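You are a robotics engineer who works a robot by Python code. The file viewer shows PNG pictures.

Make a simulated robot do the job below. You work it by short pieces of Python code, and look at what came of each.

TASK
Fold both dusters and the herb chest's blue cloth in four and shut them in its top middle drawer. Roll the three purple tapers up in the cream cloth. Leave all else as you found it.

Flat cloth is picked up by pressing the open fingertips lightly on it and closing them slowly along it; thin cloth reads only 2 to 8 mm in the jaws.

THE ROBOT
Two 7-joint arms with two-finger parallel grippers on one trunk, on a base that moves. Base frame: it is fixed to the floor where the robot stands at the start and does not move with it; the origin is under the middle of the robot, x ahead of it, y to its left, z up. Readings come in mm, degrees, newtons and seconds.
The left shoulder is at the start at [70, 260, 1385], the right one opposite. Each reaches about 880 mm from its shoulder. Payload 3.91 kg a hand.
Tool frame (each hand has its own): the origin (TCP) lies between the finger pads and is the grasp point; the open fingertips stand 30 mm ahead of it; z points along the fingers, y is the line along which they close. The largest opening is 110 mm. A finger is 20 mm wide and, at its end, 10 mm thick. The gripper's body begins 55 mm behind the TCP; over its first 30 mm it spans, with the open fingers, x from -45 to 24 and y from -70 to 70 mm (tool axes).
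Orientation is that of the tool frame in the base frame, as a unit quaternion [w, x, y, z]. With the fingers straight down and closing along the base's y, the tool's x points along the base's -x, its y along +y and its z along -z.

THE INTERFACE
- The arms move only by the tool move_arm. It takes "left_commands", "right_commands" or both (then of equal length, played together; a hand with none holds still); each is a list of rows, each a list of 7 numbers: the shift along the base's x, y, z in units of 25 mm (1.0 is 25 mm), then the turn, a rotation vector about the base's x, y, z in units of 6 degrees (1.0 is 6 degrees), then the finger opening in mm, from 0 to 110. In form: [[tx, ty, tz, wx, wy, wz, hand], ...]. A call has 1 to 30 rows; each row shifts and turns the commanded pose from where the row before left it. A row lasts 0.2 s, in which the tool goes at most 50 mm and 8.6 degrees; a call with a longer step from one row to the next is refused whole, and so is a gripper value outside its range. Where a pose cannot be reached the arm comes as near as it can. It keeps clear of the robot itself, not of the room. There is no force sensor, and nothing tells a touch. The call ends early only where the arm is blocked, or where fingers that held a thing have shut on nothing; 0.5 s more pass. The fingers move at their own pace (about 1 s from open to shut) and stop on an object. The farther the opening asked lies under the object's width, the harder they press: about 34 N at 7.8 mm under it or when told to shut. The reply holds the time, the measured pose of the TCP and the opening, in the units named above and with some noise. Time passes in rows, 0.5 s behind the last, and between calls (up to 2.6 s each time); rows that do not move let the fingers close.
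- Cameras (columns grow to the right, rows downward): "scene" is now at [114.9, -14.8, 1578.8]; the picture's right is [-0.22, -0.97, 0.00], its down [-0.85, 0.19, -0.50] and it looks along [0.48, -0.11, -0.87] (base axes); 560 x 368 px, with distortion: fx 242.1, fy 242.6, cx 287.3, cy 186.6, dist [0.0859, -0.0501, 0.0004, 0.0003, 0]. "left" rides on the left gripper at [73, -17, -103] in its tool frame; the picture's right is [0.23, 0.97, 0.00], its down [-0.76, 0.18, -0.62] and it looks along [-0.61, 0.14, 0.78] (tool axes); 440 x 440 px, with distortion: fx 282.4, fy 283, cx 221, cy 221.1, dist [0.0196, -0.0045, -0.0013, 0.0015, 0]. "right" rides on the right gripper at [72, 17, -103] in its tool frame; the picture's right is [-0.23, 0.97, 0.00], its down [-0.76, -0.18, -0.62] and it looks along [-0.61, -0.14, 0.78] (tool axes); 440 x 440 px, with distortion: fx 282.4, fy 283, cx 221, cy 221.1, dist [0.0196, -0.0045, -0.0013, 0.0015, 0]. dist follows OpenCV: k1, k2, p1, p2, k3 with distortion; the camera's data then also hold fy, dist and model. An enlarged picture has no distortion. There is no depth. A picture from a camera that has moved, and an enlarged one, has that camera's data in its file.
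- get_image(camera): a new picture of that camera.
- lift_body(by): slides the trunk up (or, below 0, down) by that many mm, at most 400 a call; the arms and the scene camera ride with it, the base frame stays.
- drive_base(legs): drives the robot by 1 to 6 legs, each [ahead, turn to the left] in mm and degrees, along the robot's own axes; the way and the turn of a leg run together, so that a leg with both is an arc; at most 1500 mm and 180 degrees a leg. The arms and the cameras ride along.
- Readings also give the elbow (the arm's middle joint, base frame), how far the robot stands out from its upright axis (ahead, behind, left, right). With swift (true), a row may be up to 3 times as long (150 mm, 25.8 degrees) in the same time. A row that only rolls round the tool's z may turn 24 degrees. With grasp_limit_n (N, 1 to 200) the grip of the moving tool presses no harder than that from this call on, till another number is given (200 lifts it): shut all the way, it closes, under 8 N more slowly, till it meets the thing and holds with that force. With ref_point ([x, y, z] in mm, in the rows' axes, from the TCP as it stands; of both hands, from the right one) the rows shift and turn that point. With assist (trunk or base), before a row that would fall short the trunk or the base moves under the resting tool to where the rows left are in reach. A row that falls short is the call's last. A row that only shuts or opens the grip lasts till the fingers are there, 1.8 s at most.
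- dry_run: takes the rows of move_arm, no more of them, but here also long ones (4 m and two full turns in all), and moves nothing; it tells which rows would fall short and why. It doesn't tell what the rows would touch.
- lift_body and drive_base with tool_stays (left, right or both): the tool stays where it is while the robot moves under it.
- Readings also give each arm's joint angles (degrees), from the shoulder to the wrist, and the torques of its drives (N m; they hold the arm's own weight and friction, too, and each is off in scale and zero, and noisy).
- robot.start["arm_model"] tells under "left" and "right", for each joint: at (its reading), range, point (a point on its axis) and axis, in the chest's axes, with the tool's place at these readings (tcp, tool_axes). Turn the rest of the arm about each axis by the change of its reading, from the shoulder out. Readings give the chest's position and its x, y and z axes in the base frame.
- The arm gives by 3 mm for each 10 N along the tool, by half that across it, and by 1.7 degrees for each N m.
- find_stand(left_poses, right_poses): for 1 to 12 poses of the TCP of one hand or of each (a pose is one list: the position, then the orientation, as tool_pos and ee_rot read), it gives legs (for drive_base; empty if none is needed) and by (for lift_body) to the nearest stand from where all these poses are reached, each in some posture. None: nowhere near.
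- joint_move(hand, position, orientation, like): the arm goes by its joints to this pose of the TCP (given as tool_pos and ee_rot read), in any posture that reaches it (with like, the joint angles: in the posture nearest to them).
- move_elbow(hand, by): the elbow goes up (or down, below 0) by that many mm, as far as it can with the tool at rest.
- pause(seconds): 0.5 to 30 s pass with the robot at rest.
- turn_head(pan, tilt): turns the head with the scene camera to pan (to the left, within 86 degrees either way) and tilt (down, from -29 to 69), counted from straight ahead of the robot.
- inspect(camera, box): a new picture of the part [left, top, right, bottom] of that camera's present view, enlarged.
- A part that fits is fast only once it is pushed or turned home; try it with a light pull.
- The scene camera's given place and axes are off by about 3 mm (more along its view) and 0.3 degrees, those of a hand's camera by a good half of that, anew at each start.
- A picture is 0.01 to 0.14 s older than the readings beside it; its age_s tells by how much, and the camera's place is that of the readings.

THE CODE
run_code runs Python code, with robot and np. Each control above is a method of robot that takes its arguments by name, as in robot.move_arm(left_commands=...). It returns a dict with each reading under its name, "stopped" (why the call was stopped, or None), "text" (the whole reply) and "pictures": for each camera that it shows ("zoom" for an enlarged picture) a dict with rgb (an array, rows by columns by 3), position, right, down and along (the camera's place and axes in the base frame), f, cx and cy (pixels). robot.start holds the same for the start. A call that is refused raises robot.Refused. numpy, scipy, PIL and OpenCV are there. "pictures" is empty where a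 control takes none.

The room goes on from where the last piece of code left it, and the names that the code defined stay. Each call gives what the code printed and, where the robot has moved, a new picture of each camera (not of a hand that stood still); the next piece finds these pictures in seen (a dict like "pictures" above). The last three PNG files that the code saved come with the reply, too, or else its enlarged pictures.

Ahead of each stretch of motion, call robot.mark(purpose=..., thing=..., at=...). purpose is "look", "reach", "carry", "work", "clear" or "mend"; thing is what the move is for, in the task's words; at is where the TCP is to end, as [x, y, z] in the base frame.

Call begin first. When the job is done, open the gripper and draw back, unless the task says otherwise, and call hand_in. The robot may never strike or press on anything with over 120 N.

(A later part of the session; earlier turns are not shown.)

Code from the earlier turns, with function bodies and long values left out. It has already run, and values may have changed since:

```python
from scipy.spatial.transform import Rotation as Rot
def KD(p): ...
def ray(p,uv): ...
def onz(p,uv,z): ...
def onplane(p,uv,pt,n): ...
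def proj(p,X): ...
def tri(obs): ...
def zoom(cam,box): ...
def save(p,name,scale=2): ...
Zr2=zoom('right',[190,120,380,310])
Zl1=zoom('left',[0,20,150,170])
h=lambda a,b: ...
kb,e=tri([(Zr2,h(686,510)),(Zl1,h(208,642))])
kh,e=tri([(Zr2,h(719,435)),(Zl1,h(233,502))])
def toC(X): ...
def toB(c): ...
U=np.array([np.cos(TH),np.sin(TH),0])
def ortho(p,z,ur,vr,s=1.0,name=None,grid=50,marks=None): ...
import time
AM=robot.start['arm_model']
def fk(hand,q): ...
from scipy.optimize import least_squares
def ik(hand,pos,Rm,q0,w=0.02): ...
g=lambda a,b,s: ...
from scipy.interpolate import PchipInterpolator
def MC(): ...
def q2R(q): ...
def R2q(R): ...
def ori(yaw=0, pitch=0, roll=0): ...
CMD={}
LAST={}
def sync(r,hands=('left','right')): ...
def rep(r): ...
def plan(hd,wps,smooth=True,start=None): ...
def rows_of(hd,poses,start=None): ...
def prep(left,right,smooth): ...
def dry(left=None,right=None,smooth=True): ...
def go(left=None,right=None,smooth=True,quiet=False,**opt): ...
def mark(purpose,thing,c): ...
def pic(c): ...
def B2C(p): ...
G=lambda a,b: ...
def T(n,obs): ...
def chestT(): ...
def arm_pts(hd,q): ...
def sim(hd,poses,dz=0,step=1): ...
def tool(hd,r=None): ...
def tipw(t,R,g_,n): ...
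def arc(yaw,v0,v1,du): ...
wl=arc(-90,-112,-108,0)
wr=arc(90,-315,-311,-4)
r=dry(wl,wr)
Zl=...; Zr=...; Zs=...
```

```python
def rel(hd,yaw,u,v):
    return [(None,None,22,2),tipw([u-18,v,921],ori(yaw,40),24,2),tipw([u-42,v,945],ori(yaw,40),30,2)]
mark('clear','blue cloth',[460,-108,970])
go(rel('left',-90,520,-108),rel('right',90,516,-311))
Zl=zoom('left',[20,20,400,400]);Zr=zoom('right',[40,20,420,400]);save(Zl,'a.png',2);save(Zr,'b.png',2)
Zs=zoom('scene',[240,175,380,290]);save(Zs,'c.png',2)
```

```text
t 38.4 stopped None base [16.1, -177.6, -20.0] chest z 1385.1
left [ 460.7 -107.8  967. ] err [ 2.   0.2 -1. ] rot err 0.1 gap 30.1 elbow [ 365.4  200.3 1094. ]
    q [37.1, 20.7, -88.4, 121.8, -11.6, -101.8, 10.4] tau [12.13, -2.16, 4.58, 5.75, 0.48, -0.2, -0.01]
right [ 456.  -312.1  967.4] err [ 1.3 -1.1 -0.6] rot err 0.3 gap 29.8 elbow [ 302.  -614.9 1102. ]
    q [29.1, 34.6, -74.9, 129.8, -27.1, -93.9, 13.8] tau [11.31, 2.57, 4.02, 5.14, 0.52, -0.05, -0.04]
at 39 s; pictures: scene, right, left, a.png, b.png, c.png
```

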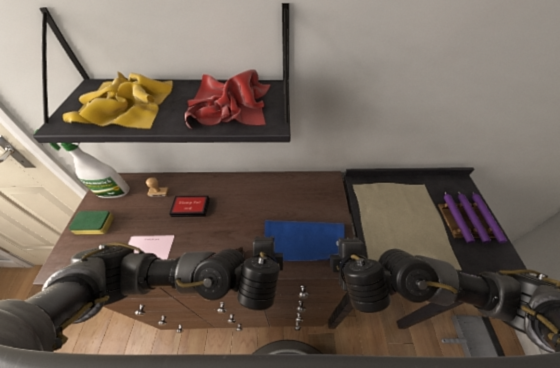

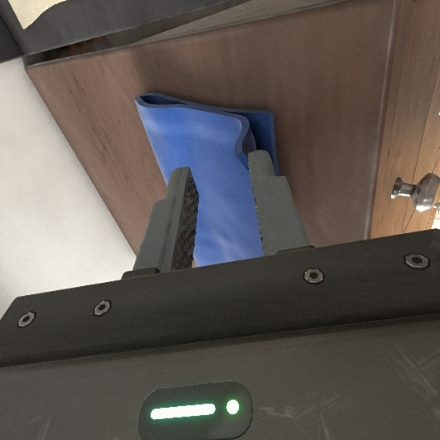

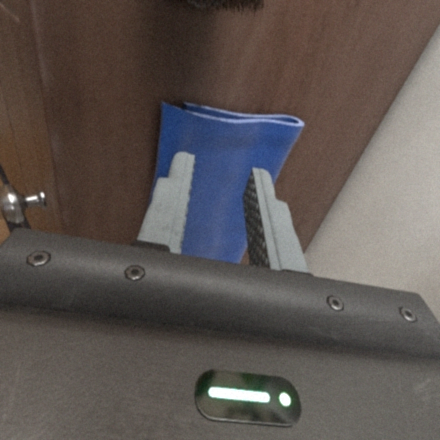

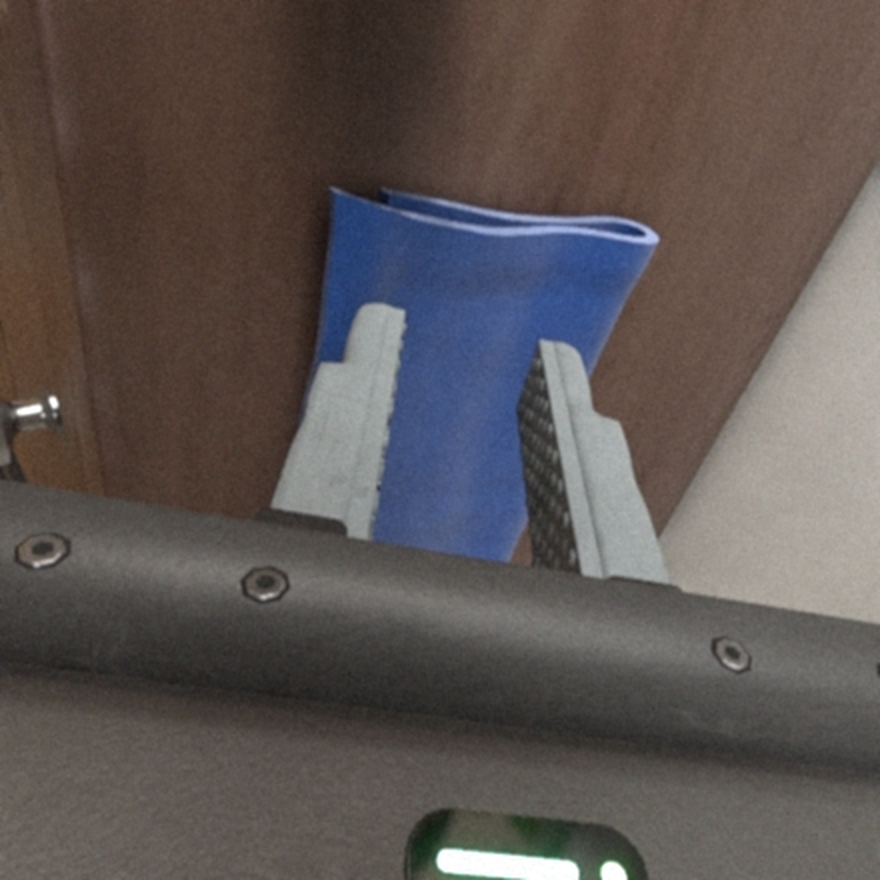

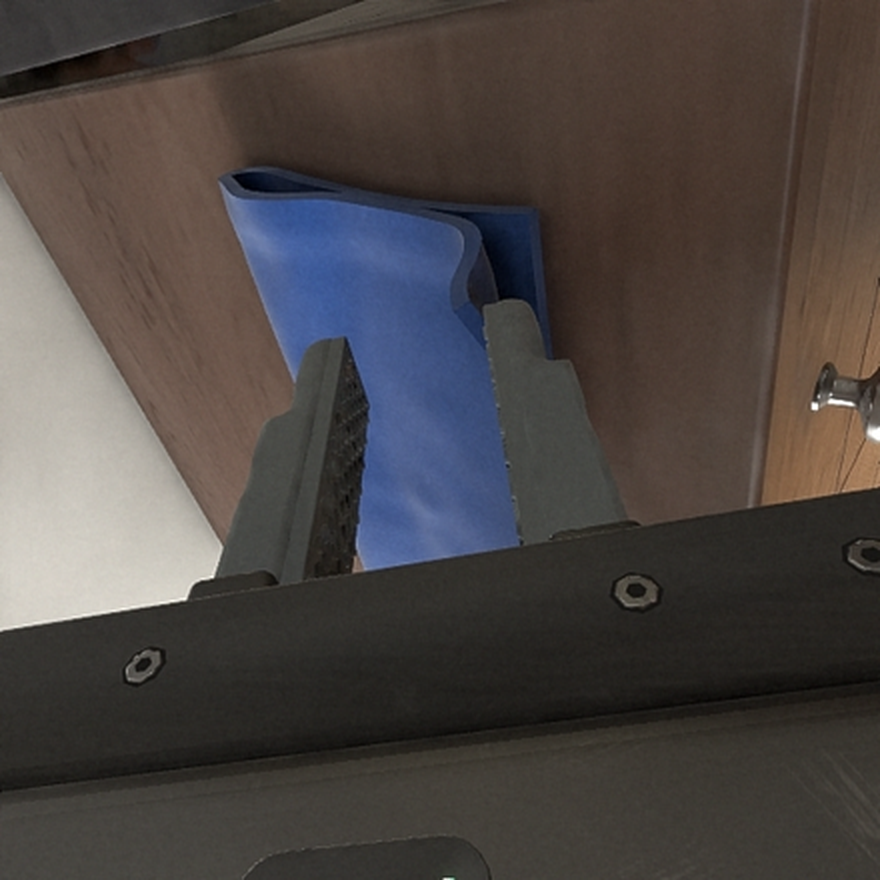

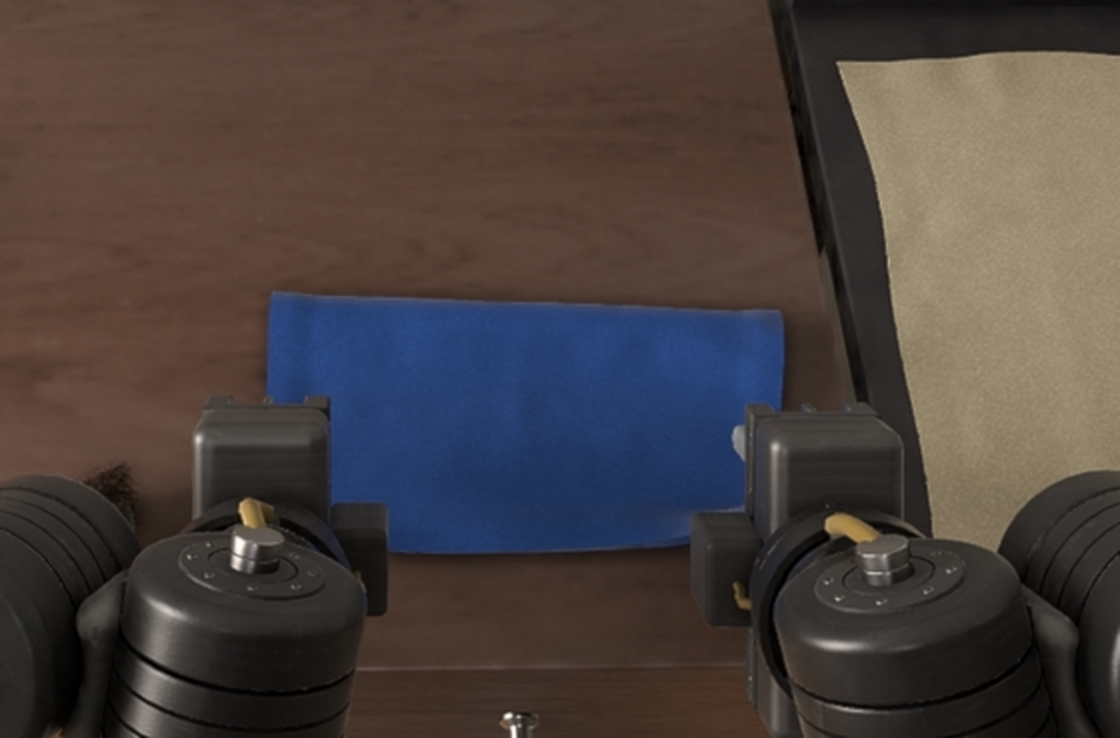

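```python
print('FL bottom',toC(onz(Zl,h(383,195),903.5)),'top',toC(onz(Zl,h(332,190),906)),'fold',toC(onz(Zl,h(657,239),909)))
print('FR bottom',toC(onz(Zr,h(534,212),903.5)),'fold',toC(onz(Zr,h(220,180),909)))
print([toC(onz(Zs,h(*uv),z)) for uv,z in [((273,292),911),((781,311),911),((500,553),906),((700,512),925)]])
Zr=zoom('right',[180,80,320,220]);save(Zr,'a.png',2)
```

```text
FL bottom [481.3 -87.3 903.5] top [465.4 -85.  906. ] fold [ 600.9 -102.7  909. ]
FR bottom [ 468.2 -330.1  903.5] fold [ 586.  -339.3  909. ]
[array([591.4, -97.1, 911. ]), array([ 578. , -345.5,  911. ]), array([ 460.3, -203.3,  906. ]), array([ 470.5, -290.8,  925. ])]
at 39 s; pictures: a.png
```

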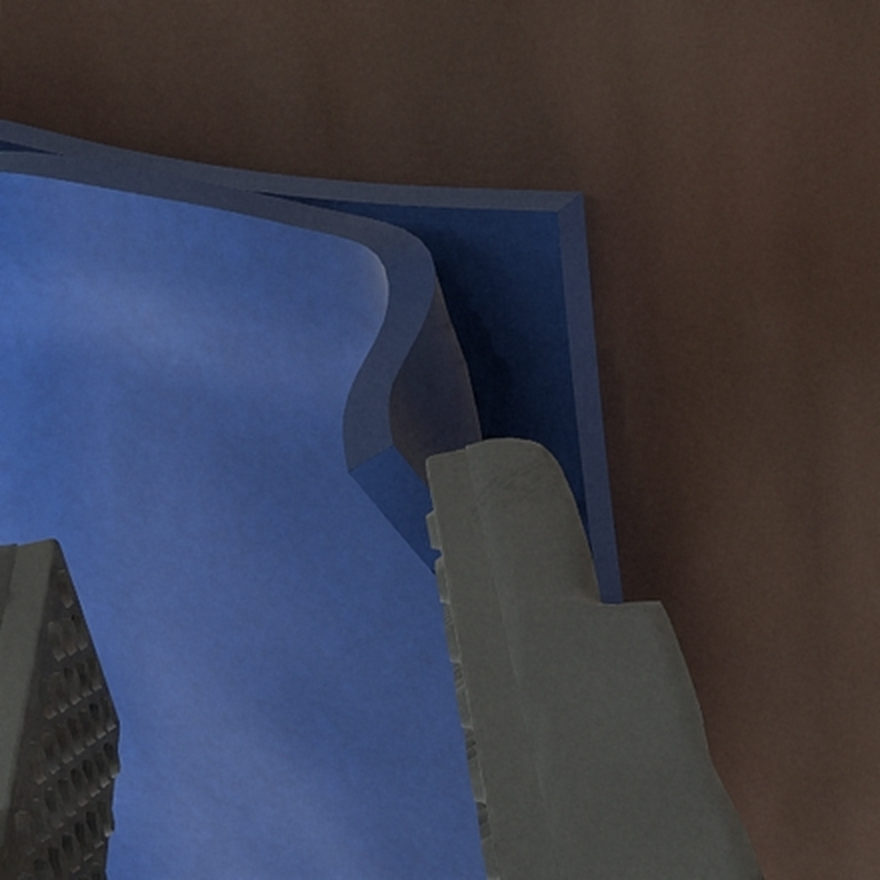

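```python
KN=toC(kh);print(KN,toC(kb))
RK=ori(0,42)
ktip=KN+14*RK[:,2]
wl=[([400,-50,975],ori(-60,41),50,4),tipw(ktip+[-75,-15,75],ori(-12,42),70,6),tipw(ktip-45*RK[:,2],RK,70,3)]
wr=[([450,-311,990],ori(80,36),36,2),([510,-305,975],ori(25,10),46,8),([523,-303,955],ori(0,0),46,4)]
dry(wl,wr)
wl2=wl+[tipw(ktip,RK,70,2),tipw(ktip+[-230,0,0],RK,70,10)]
wr2=wr+[([523,-303,935],None,None,1),tipw([523,-250,955],ori(0,0,-15),None,3),tipw([523,-190,970],ori(0,0,-28),None,3),tipw([523,-130,922],ori(0,0,-35),None,3)]
dry(wl2,wr2)
sim('left',plan('left',wl2),step=3);sim('right',plan('right',wr2),step=3);
```

```text
[401.5  77.7 782. ] [423.9  78.4 781.8]
left_commands 14 max step 35.8 mm 8.0 deg
right_commands 14 max step 14.8 mm 7.5 deg
left hand would fall short: row 11, 12, 13 (row 11: joint 3, 7 at its end (1 is at the shoulder); short by 5.0 mm and 1.0 degrees; another posture of the arm reaches the last pose; with assist the robot looks for a place from which the rows are in reach)
right hand would fall short: row 5, 6, 7, 8, 9, 10, 11, 12, 13, 14 (row 5: the arm would meet the robot's body; short by 8.0 mm and 8.0 degrees; another posture of the arm reaches the last pose; with assist the robot looks for a place from which the rows are in reach)
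left_commands 25 max step 50.8 mm 8.0 deg
right_commands 25 max step 33.0 mm 7.5 deg
left hand would fall short: row 11, 12, 13, 14, 15, 16, 17, 18, 19, 20, 21, 22, 23, 24, 25 (row 11: joint 3, 7 at its end (1 is at the shoulder); short by 5.0 mm and 1.0 degrees; another posture of the arm reaches the last pose; with assist the robot looks for a place from which the rows are in reach)
right hand would fall short: row 5, 6, 7, 8, 9, 10, 11, 12, 13, 14, 15, 16, 17, 18, 19, 20, 21, 22, 23, 24, 25 (row 5: the arm would meet the robot's body; short by 8.0 mm and 8.0 degrees; no clear posture reaches the last pose from here; it does with the tool turned by [28.0, -10.0, 0.0] degrees about the base axes; with assist the robot looks for a place from which the rows are in reach)
[443.8 -94.8 972. ] q [  37.7   22.5  -91.1  125.6  -12.3 -103.8   21. ] e0 elb [ 366.1  211.3 1099.1] j5 [ 346.4  -21.4 1114.2] j6 [ 321.   -94.6 1117. ]
[400. -50. 975.] q [  38.    28.1  -96.9  134.   -20.3 -107.9   56.1] e0 elb [ 357.4  246.1 1108.5] j5 [ 315.5   16.2 1121.7] j6 [ 275.3  -50.  1118.4]
[347.1  12.9 933.5] q [  40.2   32.6 -110.9  134.5  -40.8 -108.8  111.8] e0 elb [ 353.7  274.6 1122.7] j5 [ 284.3   52.4 1098.2] j6 [ 221.2   13.3 1075.7]
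[315.8  62.7 868.9] q [  44.9   27.1 -131.9  123.9  -53.5 -108.9  168.7] e0 elb [ 376.5  246.6 1124.6] j5 [ 260.    61.8 1040.5] j6 [ 188.7   62.7 1010.1]
[360.7  77.7 827.4] q [  54.8   20.3 -144.   116.1  -29.4  -96.8  169. ] e31 elb [ 425.8  208.6 1156.3] j5 [ 300.5   62.1 1023.5] j6 [237.8  48.  980.2]
[389.3  77.7 793.9] q [  55.    17.8 -144.   107.7  -28.3  -89.5  169. ] e41 elb [ 430.5  192.8 1155. ] j5 [ 323.9   52.6 1000.7] j6 [267.2  38.9 949.7]
[362.4  77.7 793.9] q [  52.3   18.  -144.   109.2  -28.4  -93.4  169. ] e41 elb [ 418.9  194.  1141.7] j5 [301.2  52.8 996.8] j6 [241.   39.  949.9]
[290.9  77.7 793.9] q [  44.2   17.9 -144.   111.6  -28.5 -103.2  169. ] e44 elb [ 382.1  193.8 1105.6] j5 [239.6  51.2 986.5] j6 [172.1  37.3 951.1]
[160.8  77.7 793.9] q [  29.8   16.  -144.   109.3  -28.  -112.   169. ] e61 elb [ 306.3  182.6 1052.7] j5 [139.4  42.1 967.8] j6 [ 65.7  28.6 947.9]
[ 451.3 -311.   982.4] q [ 24.4  34.  -69.9 132.6 -17.4 -96.2   5.2] e0 elb [ 281.2 -611.5 1089.1] j5 [ 339.6 -387.7 1125.7] j6 [ 334.3 -310.7 1132.2]
[ 457.7 -310.3  988.7] q [  15.4   26.9  -57.5  131.4    2.5 -103.    -8.1] e0 elb [ 244.5 -571.5 1052.9] j5 [ 336.6 -367.3 1121.1] j6 [ 363.7 -302.4 1153.7]
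[ 485.9 -307.6  983.1] q [  13.1   16.8  -45.9  123.9   14.7 -109.9  -12.4] e0 elb [ 241.2 -511.6 1031.1] j5 [ 372.9 -338.9 1118.5] j6 [ 422.2 -297.7 1161.9]
[ 510. -305.  975.] q [   8.1    0.7  -22.5  115.3    0.2 -112.    -3.4] e9 elb [ 219.5 -416.3 1014.6] j5 [ 414.7 -332.6 1113.1] j6 [ 474.6 -306.5 1154.8]
[ 521.8 -303.2  962.7] q [  10.4   -2.4  -19.1  106.9    0.  -112.    12.2] e25 elb [ 234.7 -397.8 1019. ] j5 [ 443.1 -326.5 1098.4] j6 [ 508.1 -304.1 1134.2]
[ 523.  -291.9  946.2] q [  13.    -0.9  -24.7  101.1    0.  -112.    23.6] e26 elb [ 250.1 -404.7 1023.1] j5 [ 454.6 -309.6 1086.1] j6 [ 518.9 -278.9 1116.7]
[ 523.  -220.4  990.2] q [  24.5   -3.   -44.1   88.1   -0.  -112.    39.8] e80 elb [ 314.4 -383.1 1051.6] j5 [ 479.7 -222.5 1093.1] j6 [ 530.9 -169.2 1116.5]
[ 523.  -154.5  989.6] q [  38.8  -20.   -53.9   51.7    2.4 -112.    46.3] e82 elb [ 371.1 -272.3 1126.3] j5 [ 519.1  -93.1 1098.3] j6 [ 568.   -33.  1099.9]
at 39 s; pictures: scene
```

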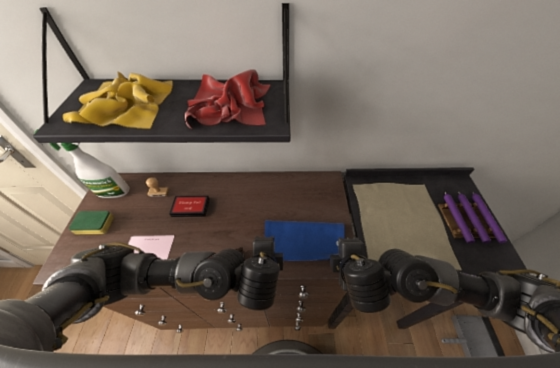

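```python
def ikc(hd,p,R,q0,w=0.02,dz=0):
    c,A=chestT();c=c+[0,0,dz];return ik(hd,A.T@(toB(p)-c),A.T@MC()@R,np.array(q0,float),w)
def fkc(hd,q,dz=0):
    c,A=chestT();c=c+[0,0,dz];p,R,pts=fk(hd,np.array(q,float));return toC(A@p+c),MC().T@A@R,toC(pts@A.T+c)
def handpts(hd,p,R,gp):
    s=-1 if hd=='left' else 1
    L=[[x,y,30] for x in(-10,10) for y in(-gp/2-10,gp/2+10)]+[[x,y,z] for x in(-20,24) for y in(-70,70) for z in(-55,-110)]+[[-50,y,z] for y in(-20,20) for z in(-55,-110)]+[[x,17*s+y,z] for x in(60,98) for y in(-25,25) for z in(-85,-125)]
    return np.array(L,float)@R.T+p
BOX={'chest':((411,805),(-370,518),(0,902)),'shelf':((590,830),(-176,347),(1236,1257)),'side':((408,790),(-835,-380),(860,902)),'wall':((815,2000),(-2000,2000),(0,2500))}
def bdist(P,b):
    b=np.array(b,float);d=np.maximum(np.maximum(b[:,0]-P,P-b[:,1]),0);return np.linalg.norm(d,axis=1)
def clear(hd,p,R,gp,pts=None):
    H=handpts(hd,p,R,gp);out={k:bdist(H,b).min() for k,b in BOX.items()}
    if pts is not None:
        A_=np.r_[np.linspace(pts[3],pts[4],6),np.linspace(pts[4],pts[5],3),np.linspace(pts[5],p-90*R[:,2],3)]
        for k,b in BOX.items(): out[k]=min(out[k],bdist(A_,b).min()-50)
    k=min(out,key=out.get);return '%s %.0f'%(k,out[k])
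def jplan(hd,qs,ns,gs,q0=None,show=True):
    q0=np.array(LAST[hd+'_joint angles']) if q0 is None else np.array(q0);T=np.r_[0,np.cumsum(ns)];Q=np.array([q0]+list(qs));t=np.arange(1,T[-1]+1)
    QQ=PchipInterpolator(T,Q)(t) if len(T)>2 else np.array([q0+(Q[1]-q0)*k/T[-1] for k in t])
    GG=np.interp(t,T,[CMD[hd][2]]+list(gs));out=[]
    p0,R0_,_=fkc(hd,q0);dp=CMD[hd][0]-p0
    for i,(q,g_) in enumerate(zip(QQ,GG)):
        p,R,pts=fkc(hd,q);p=p+dp*(1-(i+1)/len(t));out.append((p,R,g_))
        if show: print(p,'dir',np.round(R[:,2]*100).astype(int),'q',q,'elb',pts[3],clear(hd,p,R,g_,pts))
    return out
def sim(hd,poses,dz=0,step=1,q0=None):
    q=np.array(LAST[hd+'_joint angles']) if q0 is None else q0
    for i,(p,R,g_) in enumerate(poses):
        q,e=ikc(hd,p,R,q,dz=dz);pts=fkc(hd,q,dz)[2]
        if i%step==0 or i==len(poses)-1: print(i+1,p,'q',q,'e%.0f'%e,'elb',pts[3],clear(hd,p,R,g_,pts))
    return q
pk=ktip-75*RK[:,2]
qk,e=ikc('left',pk,RK,[-10,15,-20,90,0,-30,10]);print(qk,e)
qm,e=ikc('left',np.array([390,-10,965.]),ori(-50,40),[10,20,-45,125,-10,-85,0]);print(qm,e)
JP=jplan('left',[qk],[14],[70]);print()
JP=jplan('left',[qm,qk],[6,8],[45,70])
dry(JP)
```

```text
[-35.6   9.8 -16.3 114.6  17.8 -36.    3. ] 0.005499861150960573
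[  14.7   32.   -64.4  136.7  -51.8 -103.3   69.7] 0.035841495782493155
[ 447.9 -127.6  959.8] dir [ 58  -8 -81] q [ 31.9  19.9 -83.2 121.3  -9.5 -97.1   9.9] elb [ 341.8  195.4 1076.3] chest 17
[ 439.7 -143.9  953.7] dir [ 53 -16 -83] q [ 26.7  19.1 -78.1 120.8  -7.4 -92.4   9.3] elb [ 316.   191.2 1059.9] chest 10
[ 434.4 -156.3  948.9] dir [ 49 -23 -84] q [ 21.5  18.4 -72.9 120.3  -5.3 -87.7   8.8] elb [ 288.7  187.2 1045.8] chest 6
[ 431.9 -164.   944.5] dir [ 47 -29 -83] q [ 16.3  17.6 -67.8 119.8  -3.2 -83.    8.3] elb [ 260.1  183.4 1034. ] chest 3
[ 431.5 -166.4  939.4] dir [ 46 -35 -82] q [ 11.1  16.8 -62.6 119.2  -1.1 -78.3   7.7] elb [ 230.4  179.9 1024.7] chest 0
[ 432.8 -163.   933. ] dir [ 47 -38 -80] q [  5.9  16.  -57.5 118.7   1.  -73.6   7.2] elb [ 199.9  176.5 1018. ] chest 0
[ 434.5 -153.4  924.6] dir [ 48 -40 -78] q [  0.8  15.3 -52.3 118.2   3.1 -68.9   6.7] elb [ 168.7  173.4 1013.9] chest 0
[ 435.6 -137.5  913.9] dir [ 51 -40 -76] q [ -4.4  14.5 -47.2 117.7   5.2 -64.2   6.2] elb [ 137.   170.5 1012.6] chest 0
[ 434.7 -115.2  901. ] dir [ 55 -38 -75] q [ -9.6  13.7 -42.  117.2   7.3 -59.5   5.6] elb [ 105.1  167.8 1014. ] chest 0
[430.6 -86.8 886.1] dir [ 58 -34 -74] q [-14.8  12.9 -36.9 116.7   9.4 -54.8   5.1] elb [  73.3  165.2 1018.2] chest 0
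[422.  -52.7 870.2] dir [ 62 -28 -74] q [-20.   12.1 -31.7 116.2  11.5 -50.1   4.6] elb [  41.7  162.8 1025.3] chest 0
[407.8 -13.3 854.1] dir [ 64 -20 -74] q [-25.2  11.4 -26.6 115.7  13.6 -45.4   4. ] elb [  10.6  160.5 1035.2] chest 0
[387.5  30.4 839.4] dir [ 66 -11 -74] q [-30.4  10.6 -21.4 115.2  15.7 -40.7   3.5] elb [ -19.8  158.3 1047.9] chest 0
[360.7  77.7 827.4] dir [ 67   0 -74] q [-35.6   9.8 -16.3 114.6  17.8 -36.    3. ] elb [ -49.1  156.1 1063.4] chest 23

[443.6 -83.4 970.1] dir [ 66  -1 -75] q [  34.3   24.2  -85.1  126.2  -23.8 -102.4   27.1] elb [ 349.1  222.5 1091.1] chest 27
[430.  -62.7 972.4] dir [ 67  -2 -74] q [  31.    27.1  -81.5  129.9  -33.8 -102.8   41.5] elb [ 330.4  240.5 1086.9] chest 29
[417.7 -45.6 973.8] dir [ 68  -3 -74] q [  27.4   29.3  -77.6  132.8  -41.6 -103.1   53.3] elb [ 310.6  254.4 1082.1] chest 29
[406.8 -31.6 973.5] dir [ 67  -3 -74] q [  23.5   30.8  -73.4  134.9  -47.2 -103.2   62.2] elb [ 289.6  264.3 1076.6] chest 29
[397.3 -19.9 970.9] dir [ 66  -2 -75] q [  19.2   31.7  -69.   136.2  -50.6 -103.3   67.8] elb [ 267.6  270.6 1070.5] chest 31
[388.8 -10.  965.3] dir [ 64   0 -77] q [  14.7   32.   -64.4  136.7  -51.8 -103.3   69.7] elb [ 244.4  273.5 1063.9] chest 33
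[378.7  -5.8 955.4] dir [ 60   1 -80] q [   9.9   31.6  -59.4  136.4  -50.7 -101.9   68.9] elb [ 219.2  272.7 1056.7] chest 34
[366.  -11.6 941.4] dir [ 53  -2 -85] q [  4.6  30.6 -54.2 135.4 -47.4 -97.8  66.3] elb [ 191.1  268.1 1049.1] chest 27
[353.9 -25.9 926.3] dir [ 44  -9 -89] q [ -1.2  28.8 -48.6 133.7 -42.  -91.4  61.8] elb [ 159.4  259.6 1042. ] chest 18
[347.5 -44.5 912.6] dir [ 38 -19 -91] q [ -7.3  26.3 -42.7 131.4 -34.5 -83.   55.1] elb [ 124.   247.2 1036.7] chest 25
[351.9 -58.1 900.4] dir [ 37 -30 -88] q [-13.8  23.2 -36.5 128.4 -24.7 -73.   46.1] elb [  84.8  230.7 1034.4] chest 22
[366.9 -51.8 885.4] dir [ 44 -36 -82] q [-20.7  19.4 -30.1 124.6 -12.8 -61.6  34.5] elb [  42.1  210.1 1037. ] chest 9
[379.7  -9.1 861. ] dir [ 58 -27 -77] q [-28.   14.9 -23.3 120.    1.4 -49.1  20.2] elb [  -3.1  185.3 1046.2] chest 0
[360.7  77.7 827.4] dir [ 67   0 -74] q [-35.6   9.8 -16.3 114.6  17.8 -36.    3. ] elb [ -49.1  156.1 1063.4] chest 23
left_commands 14 max step 95.0 mm 16.5 deg
every row is in reach
at 39 s; pictures: scene
```

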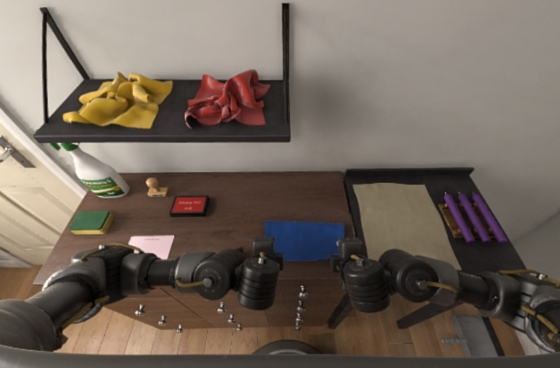

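```python
def fkv(hd,Q):
    m=AM[hd];N=len(Q);R=np.tile(np.eye(3),(N,1,1));t=np.zeros((N,3));pts=[]
    for i in range(7):
        a=np.array(m['axis'][i]);a=a/np.linalg.norm(a);p=np.array(m['point'][i])
        pts.append(R@p+t);th=np.radians(Q[:,i]-m['at'][i])[:,None,None]
        K=np.array([[0,-a[2],a[1]],[a[2],0,-a[0]],[-a[1],a[0],0]])
        Ri=np.eye(3)+np.sin(th)*K+(1-np.cos(th))*(K@K)
        t=t+np.einsum('nij,nj->ni',R,p-Ri@p);R=R@Ri
    c,A=chestT();W=MC().T@A;o=MC().T@c
    return (R@np.array(m['tcp'])+t)@W.T+o, W@R@np.array(m['tool_axes']).T, np.stack(pts,1)@W.T+o
def sdist(P,b):
    b=np.array(b,float);d=np.maximum(b[:,0]-P,P-b[:,1]);return np.linalg.norm(np.maximum(d,0),axis=-1)+np.minimum(d.max(-1),0)
from scipy.interpolate import BSpline
def opt(hd,p1,R1,g1,seed,margin=28,q0=None,start=None,boxes=None,wp=1.0,vmax=36,amax=7.6,show=3,nmin=1,seedw=0.0):
    q0=np.array(LAST[hd+'_joint angles']) if q0 is None else np.array(q0,float);st=start or CMD[hd]
    p1=np.array(p1,float);q1,e=ikc(hd,p1,R1,seed);rg=np.array(AM[hd]['range']);boxes=boxes or BOX
    nc=7;kn=np.r_[[0]*3,np.linspace(0,1,nc-2),[1]*3];s=np.linspace(0,1,25)
    Bm=lambda s:BSpline.design_matrix(s,kn,3).toarray();B=Bm(s)
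    Hl=handpts(hd,np.zeros(3),np.eye(3),max(g1,st[2]))
    def dists(P,R,pts):
        H=np.einsum('nij,kj->nki',R,Hl)+P[:,None]
        A_=np.stack([pts[:,3],(pts[:,3]+pts[:,4])/2,pts[:,4],pts[:,5],P-110*R[:,:,2]],1)
        return np.concatenate([np.concatenate([sdist(H,b),sdist(A_,b)-50],1) for b in boxes.values()],1)
    d01=dists(*fkv(hd,np.array([q0,q1])));w=np.clip(s*5,0,1)[:,None];w2=np.clip((1-s)*5,0,1)[:,None]
    need=np.minimum(np.minimum(d01[0],margin)*(1-w)+margin*w,np.minimum(d01[1],margin)*(1-w2)+margin*w2)
    def f(x):
        C=np.r_[[q0],x.reshape(-1,7)];Q=B@C;P,R,pts=fkv(hd,Q)
        dR=(R[1:]-R[:-1]).reshape(-1)*57.3/1.41
        cam=np.maximum(0,(-Q[:,5]-97)-np.maximum(0,np.abs(Q[:,6])-10)*0.6)
        return np.r_[np.diff(Q,axis=0).ravel()*1.0,np.diff(P,axis=0).ravel()*0.5*wp,dR*1.5*wp,np.maximum(0,need-dists(P,R,pts)).ravel()*1.5,cam*3,(P[-1]-p1)*20,(R[-1]-R1).ravel()*5000,(C[-1]-q1)*seedw]
    gv=(kn[1:-3]+kn[2:-2]+kn[3:-1])/3;x0=(q0+(q1-q0)*gv[1:,None])
    lo=np.tile(rg[:,0]+2.5,nc-1);hi=np.tile(rg[:,1]-2.5,nc-1)
    so=least_squares(f,np.clip(x0.ravel(),lo+.1,hi-.1),bounds=(lo,hi),max_nfev=80)
    C=np.r_[[q0],so.x.reshape(-1,7)];ss=np.linspace(0,1,201);Q=Bm(ss)@C;P,R,pts=fkv(hd,Q)
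    P=P+(st[0]-P[0])*(1-ss[:,None])+(p1-P[-1])*ss[:,None]
    da=Rot.from_matrix(R[1:]@R[:-1].transpose(0,2,1)).magnitude()*57.3
    L=np.r_[0,np.cumsum(np.maximum(np.maximum(np.linalg.norm(np.diff(P,axis=0),axis=1)/vmax,da/amax),np.abs(np.diff(Q,axis=0)).max(1)/14))]
    n=max(nmin,int(np.ceil(L[-1])));si=np.interp(np.linspace(0,L[-1],n+1)[1:],L,ss)
    Qn=Bm(si)@C;Pn,Rn,pn=fkv(hd,Qn);Pn=np.stack([np.interp(si,ss,P[:,i]) for i in range(3)],1)
    out=[(Pn[i],Rot.from_matrix(Rn[i]).as_matrix(),st[2]+(g1-st[2])*(i+1)/n) for i in range(n)];out[-1]=(p1,R1,g1)
    print('opt',hd,'rows',n,'len %.0f'%np.linalg.norm(np.diff(P,axis=0),axis=1).sum(),'straight %.0f'%np.linalg.norm(p1-st[0]),'turn %.0f'%da.sum(),'q end',Qn[-1],'end err %.1f'%np.linalg.norm(fkv(hd,Qn[-1:])[0][0]-p1))
    if show: opt.q=sim(hd,out,step=show,q0=q0)
    else: opt.q=Qn[-1]
    return out
for roll in (0,-25,-45):
    R_=ori(0,42,roll);tp=KN+14*R_[:,2];q=[-30,15,-20,100,0,-30,0]
    for d in (0,100,200,230):
        q,e=ikc('left',tp-30*R_[:,2]-[d,0,0],R_,q);print(roll,d,q,round(e,1),fkc('left',q)[2][3])
t0=time.time();JP=opt('left',pk,RK,70,qk,show=2);print(time.time()-t0);dry(JP)
```

```text
0 0 [-30.3   7.  -13.1 106.   12.9 -33.3   4.1] 0.0 [ -19.2  139.4 1044.8]
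0 100 [-43.7   7.6 -14.2 109.4  15.3 -23.1   3.1] 0.0 [ -93.9  143.7 1092.7]
0 200 [-55.6   8.1 -15.4 107.8  17.1  -9.7   3.6] 0.0 [-148.6  146.8 1148.1]
0 230 [-58.6   8.2 -15.7 106.4  17.5  -5.2   3.9] 0.0 [-160.9  147.1 1164.1]
-25 0 [-29.4  17.9  -7.1 102.3 -15.7 -20.5  43.2] 0.0 [  -5.5  212.3 1055.4]
-25 100 [-43.2  17.1  -6.4 105.8 -11.4 -12.1  37.8] 0.0 [ -80.7  208.3 1099.6]
-25 200 [-55.1  15.9  -6.5 104.4  -8.1  -0.2  32.4] 0.0 [-136.3  201.5 1150.8]
-25 230 [-58.1  15.5  -6.7 103.1  -7.4   3.8  30.9] 0.0 [-148.9  199.2 1165.6]
-45 0 [-26.7  21.9  -4.3  92.9 -28.5  -0.4  60. ] 0.0 [  14.8  238.3 1056.9]
-45 100 [-40.   21.2  -2.9  96.7 -25.4   6.5  54.6] 0.0 [ -57.9  235.7 1094.6]
-45 200 [-51.1  20.2  -3.   95.3 -22.9  16.3  48. ] 0.0 [-111.8  230.3 1137.6]
-45 230 [-53.8  19.9  -3.3  93.9 -22.4  19.8  45.8] 0.0 [-124.   228.5 1149.9]
opt left rows 14 len 306 straight 253 turn 103 q end [-14.6  35.5 -62.8 113.   54.4 -42.4  20. ] end err 0.0
1 [444.7 -97.6 972.3] q [ 35.2  24.2 -87.4 126.5  -9.3 -99.1  13.1] e0 elb [ 352.6  222.4 1093.6] chest 30
3 [415.4 -74.3 972.7] q [ 28.7  30.2 -83.8 132.7  -0.9 -94.7  14.2] e0 elb [ 313.1  259.7 1086.4] chest 29
5 [380.  -46.3 959.6] q [ 20.7  36.2 -81.7 136.5   9.7 -89.3  14.6] e0 elb [ 264.9  295.4 1084.4] chest 37
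7 [345.6 -18.1 943.1] q [ 13.1  43.  -80.8 138.3  16.1 -80.3  20.9] e0 elb [ 219.4  332.5 1096.4] chest 33
9 [335.9   9.6 912. ] q [ -4.8  43.3 -66.5 134.5  25.6 -69.   15.1] e0 elb [ 134.6  336.9 1090.3] chest 34
11 [343.7  38.8 873.6] q [-11.6  41.5 -63.2 126.7  37.9 -57.2  14.9] e0 elb [  99.6  328.4 1086.7] chest 30
13 [354.5  64.7 841.9] q [-15.5  37.3 -60.7 118.   47.8 -46.6  17.3] e0 elb [  76.1  306.7 1075.4] chest 25
14 [360.7  77.7 827.4] q [-16.6  34.5 -59.4 113.2  52.2 -41.9  19. ] e0 elb [  67.9  291.3 1067.4] chest 23
1.9738595485687256
left_commands 14 max step 24.9 mm 7.3 deg
every row is in reach
at 39 s; pictures: scene
```

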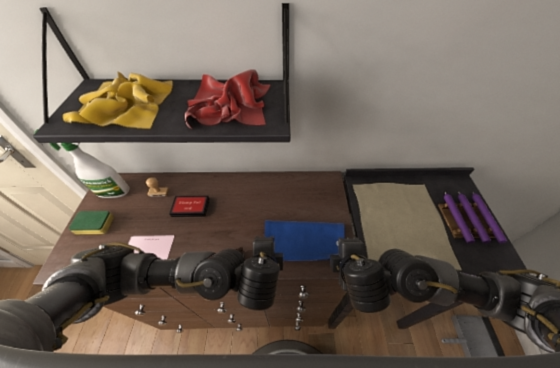

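```python
wr=[([440,-315,985],None,36,3),([450,-470,1010],ori(80,42),46,11)]
pull=plan('left',[tipw(ktip,RK,70,3),tipw(ktip-[230,0,0],RK,70,10)],start=JP[-1])
sim('left',pull,step=3,q0=opt.q)
r=dry(JP+pull,wr)
if 'every row' in r['text']:
    mark('reach','top middle drawer',ktip-30*RK[:,2])
    go(JP,wr)
    L6=pic('left');Zl=zoom('left',[60,0,380,320]);save(Zl,'a.png',2)
    Zs=zoom('scene',[240,175,380,290]);save(Zs,'b.png',2)
```

```text
1 [376.4  77.7 812.6] q [-14.3  34.  -59.  109.2  48.2 -41.7  23.3] e0 elb [  80.7  288.5 1062.9] chest 7
4 [388.8  77.7 793.9] q [-12.4  33.2 -58.6 104.5  44.3 -40.5  27.6] e0 elb [  91.2  283.5 1058.2] chest 0
7 [356.4  77.7 793.9] q [-16.1  33.4 -59.9 105.8  48.4 -37.8  25. ] e0 elb [  69.5  284.6 1063. ] chest 27
10 [281.7  77.7 793.9] q [-24.5  33.4 -62.7 107.1  56.  -30.2  21.1] e0 elb [  22.1  284.9 1078. ] chest 102
13 [160.8  77.7 793.9] q [-36.5  32.4 -67.2 102.9  64.  -15.9  21.6] e0 elb [ -43.5  278.7 1108.8] chest 223
left_commands 27 max step 45.7 mm 7.3 deg
right_commands 27 max step 23.5 mm 0.9 deg
every row is in reach
t 42.7 stopped None base [16.1, -177.6, -20.0] chest z 1384.3
left [362.8  77.3 827.4] err [ 2.  -0.4  0. ] rot err 0.3 gap 70.1 elbow [  81.4  298.4 1068. ]
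    q [-14.1, 35.9, -63.4, 113.2, 54.2, -42.7, 20.6] tau [-0.63, 5.87, 1.13, 6.97, 0.46, 0.47, -0.05]
right [ 452.3 -470.1 1009. ] err [ 2.3 -0.1 -1. ] rot err 0.3 gap 45.9 elbow [ 181.8 -704.4 1134. ]
    q [4.5, 50.1, -25.8, 140.6, -66.1, -71.5, 37.2] tau [7.84, 10.14, 4.1, 4.31, 0.88, -0.18, -0.03]
at 43 s; pictures: scene, right, left, a.png, b.png
```

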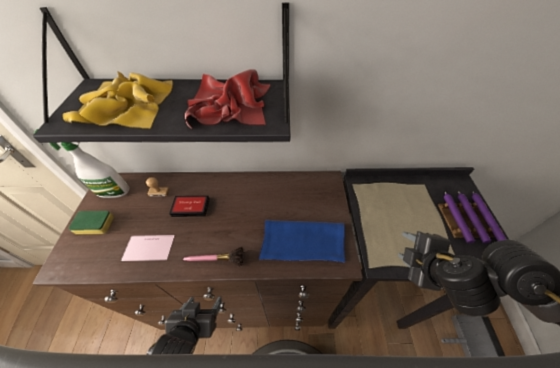

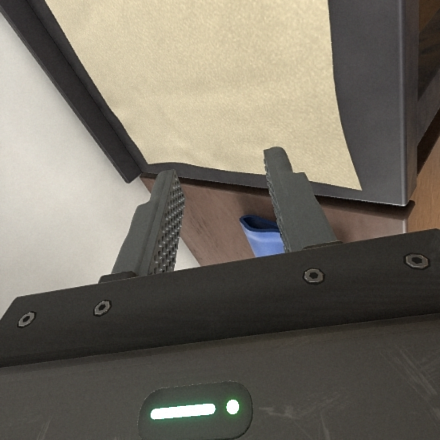

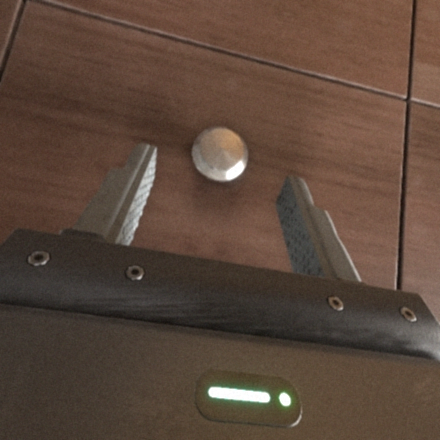

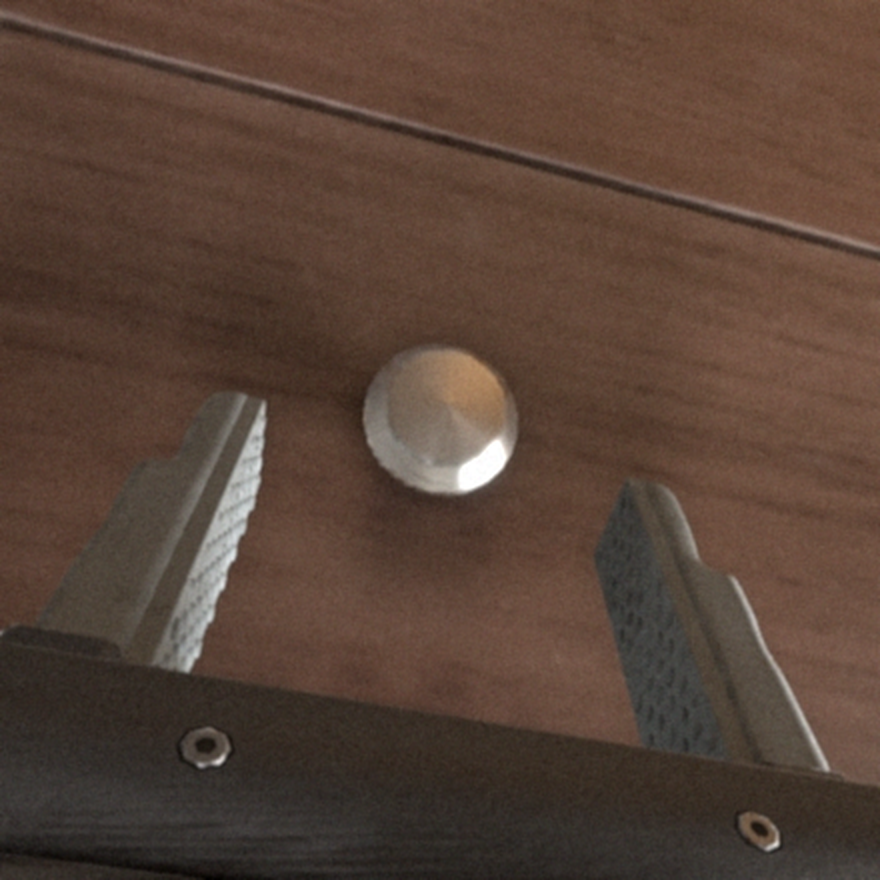

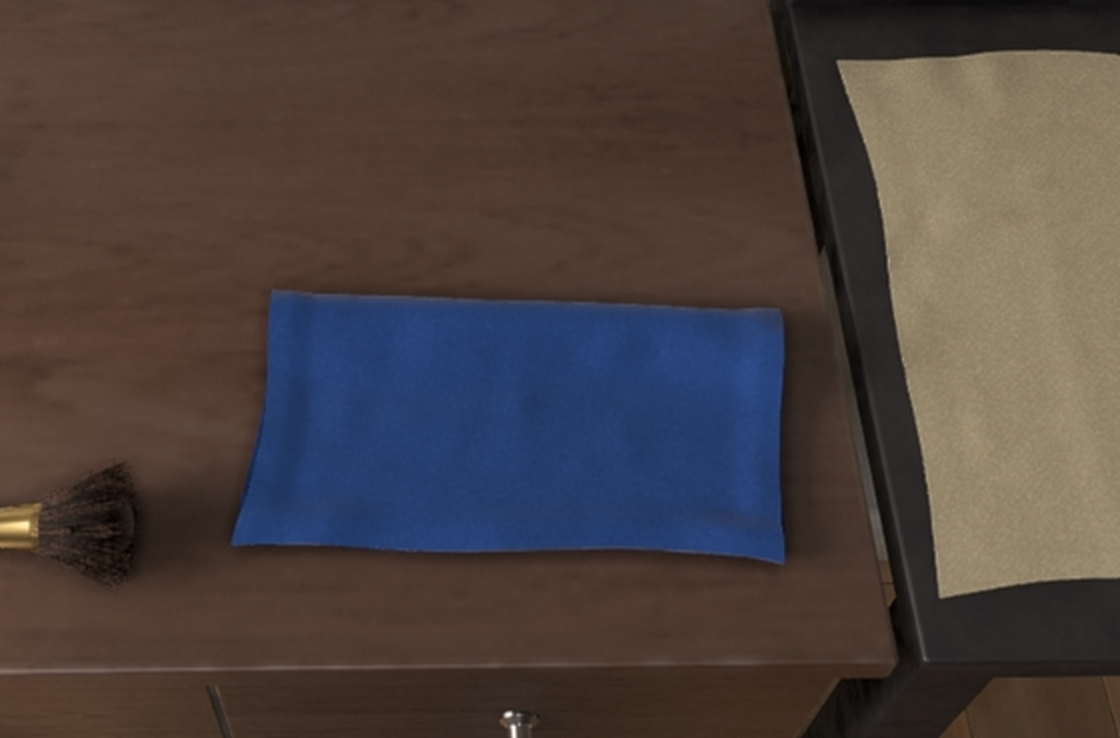

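```python
Zs_strip=Zs
for hd in CMD: CMD[hd][0]=CMD[hd][0]+[2.1,0,0]
k2=T('knob',[(Zl,h(441,419)),(Zr2,h(719,435)),(Zl1,h(233,502))]);print(toC(onplane(Zl,h(441,419),401.5*U,U)))
ktip=np.array([401,k2[1],782.])+13*RK[:,2]
go([tipw(ktip,RK,62,3),(None,None,0,1)])
Zl=zoom('left',[100,60,340,300]);save(Zl,'a.png',2)
```

```text
knob [400.5  77.  784.8] [1.7, 1.0, 1.7]
[401.5  76.1 786.1]
t 44.4 stopped None base [16.1, -177.6, -20.0] chest z 1384.3
left [388.6  76.6 794.5] err [-1.  -0.4 -0.1] rot err 0.2 gap 34.1 elbow [ 102.4  289.8 1059. ]
    q [-10.3, 34.4, -62.4, 104.6, 46.4, -41.3, 28.9] tau [0.94, 4.87, 1.55, 6.55, 0.78, 0.48, -0.09]
right [ 451.9 -470.4 1009.1] err [-0.2 -0.4 -0.9] rot err 0.3 gap 45.9 elbow [ 181.8 -704.4 1134. ]
    q [4.4, 50.0, -25.7, 140.7, -66.1, -71.5, 37.1] tau [7.0, 9.18, 4.42, 4.38, 0.83, -0.17, -0.05]
at 44 s; pictures: scene, left, a.png
```

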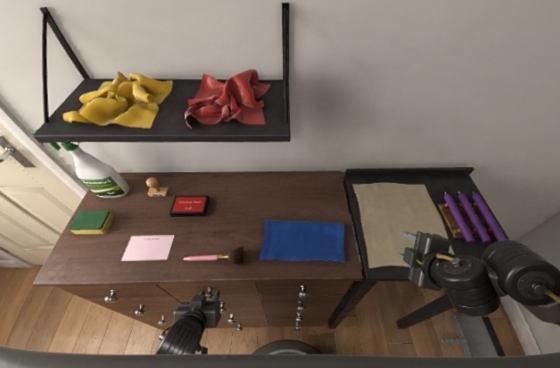

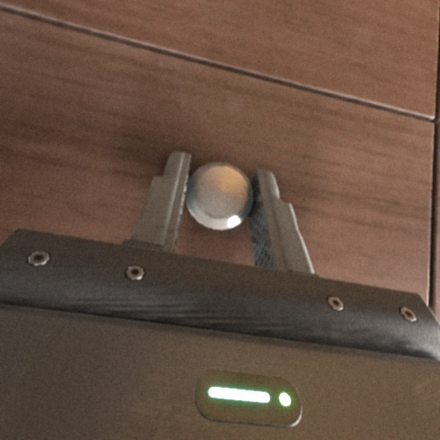

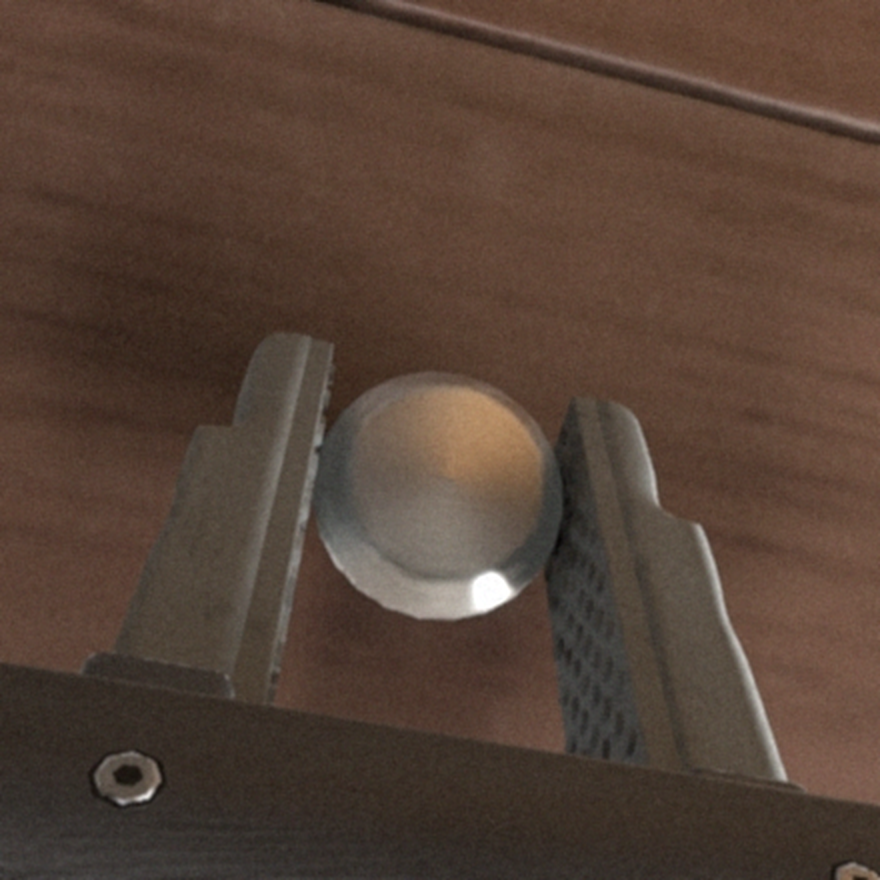

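```python
p=CMD['left'][0].copy()
mark('work','top middle drawer',p-[230,0,0])
go([(p-[12,0,0],None,None,2),(p-[205,0,0],None,None,8),(p-[230,0,0],None,None,3)])
S6=pic('scene');save(S6,'a.png',2.5)
```

```text
t 47.4 stopped None base [16.2, -177.6, -20.0] chest z 1384.7
left [164.5  75.4 794.8] err [ 4.8 -1.6  0.2] rot err 0.8 gap 34.1 elbow [ -33.2  280.7 1103. ]
    q [-34.3, 32.8, -70.8, 102.5, 66.8, -16.2, 22.5] tau [-14.8, 5.05, -5.21, 2.34, 0.24, -1.42, -0.07]
right [ 453.  -470.9 1008.5] err [ 0.9 -0.9 -1.5] rot err 0.3 gap 45.9 elbow [ 178.9 -702.2 1132. ]
    q [3.8, 49.5, -24.7, 140.6, -66.3, -71.4, 36.5] tau [6.84, 9.05, 4.39, 4.23, 0.83, -0.19, -0.07]
at 47 s; pictures: scene, left, a.png
```

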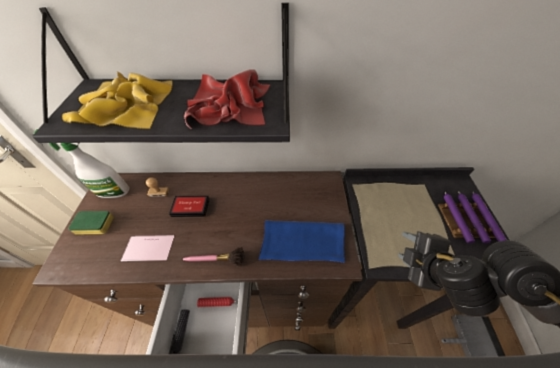

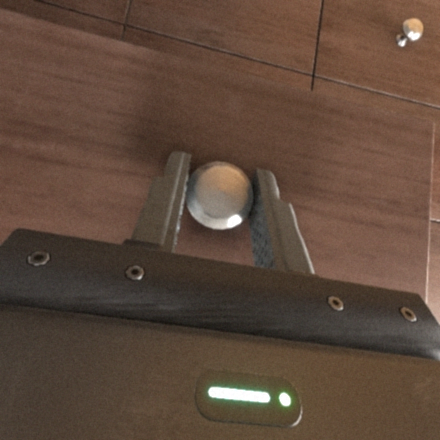

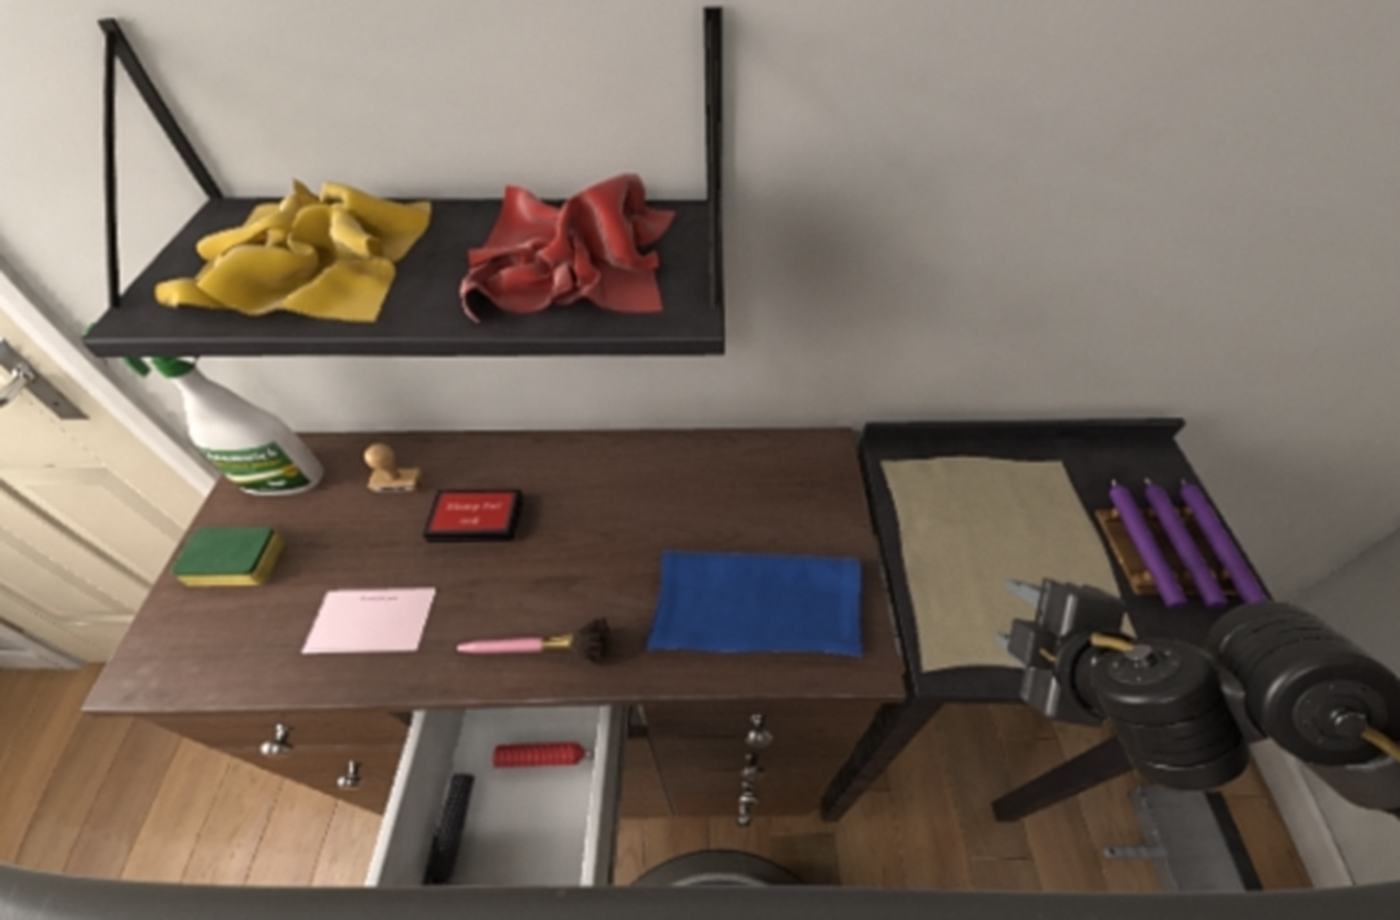

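```python
Zd=zoom('scene',[135,270,275,362]);save(Zd,'a.png',2)
```

```text
at 47 s; pictures: a.png
```

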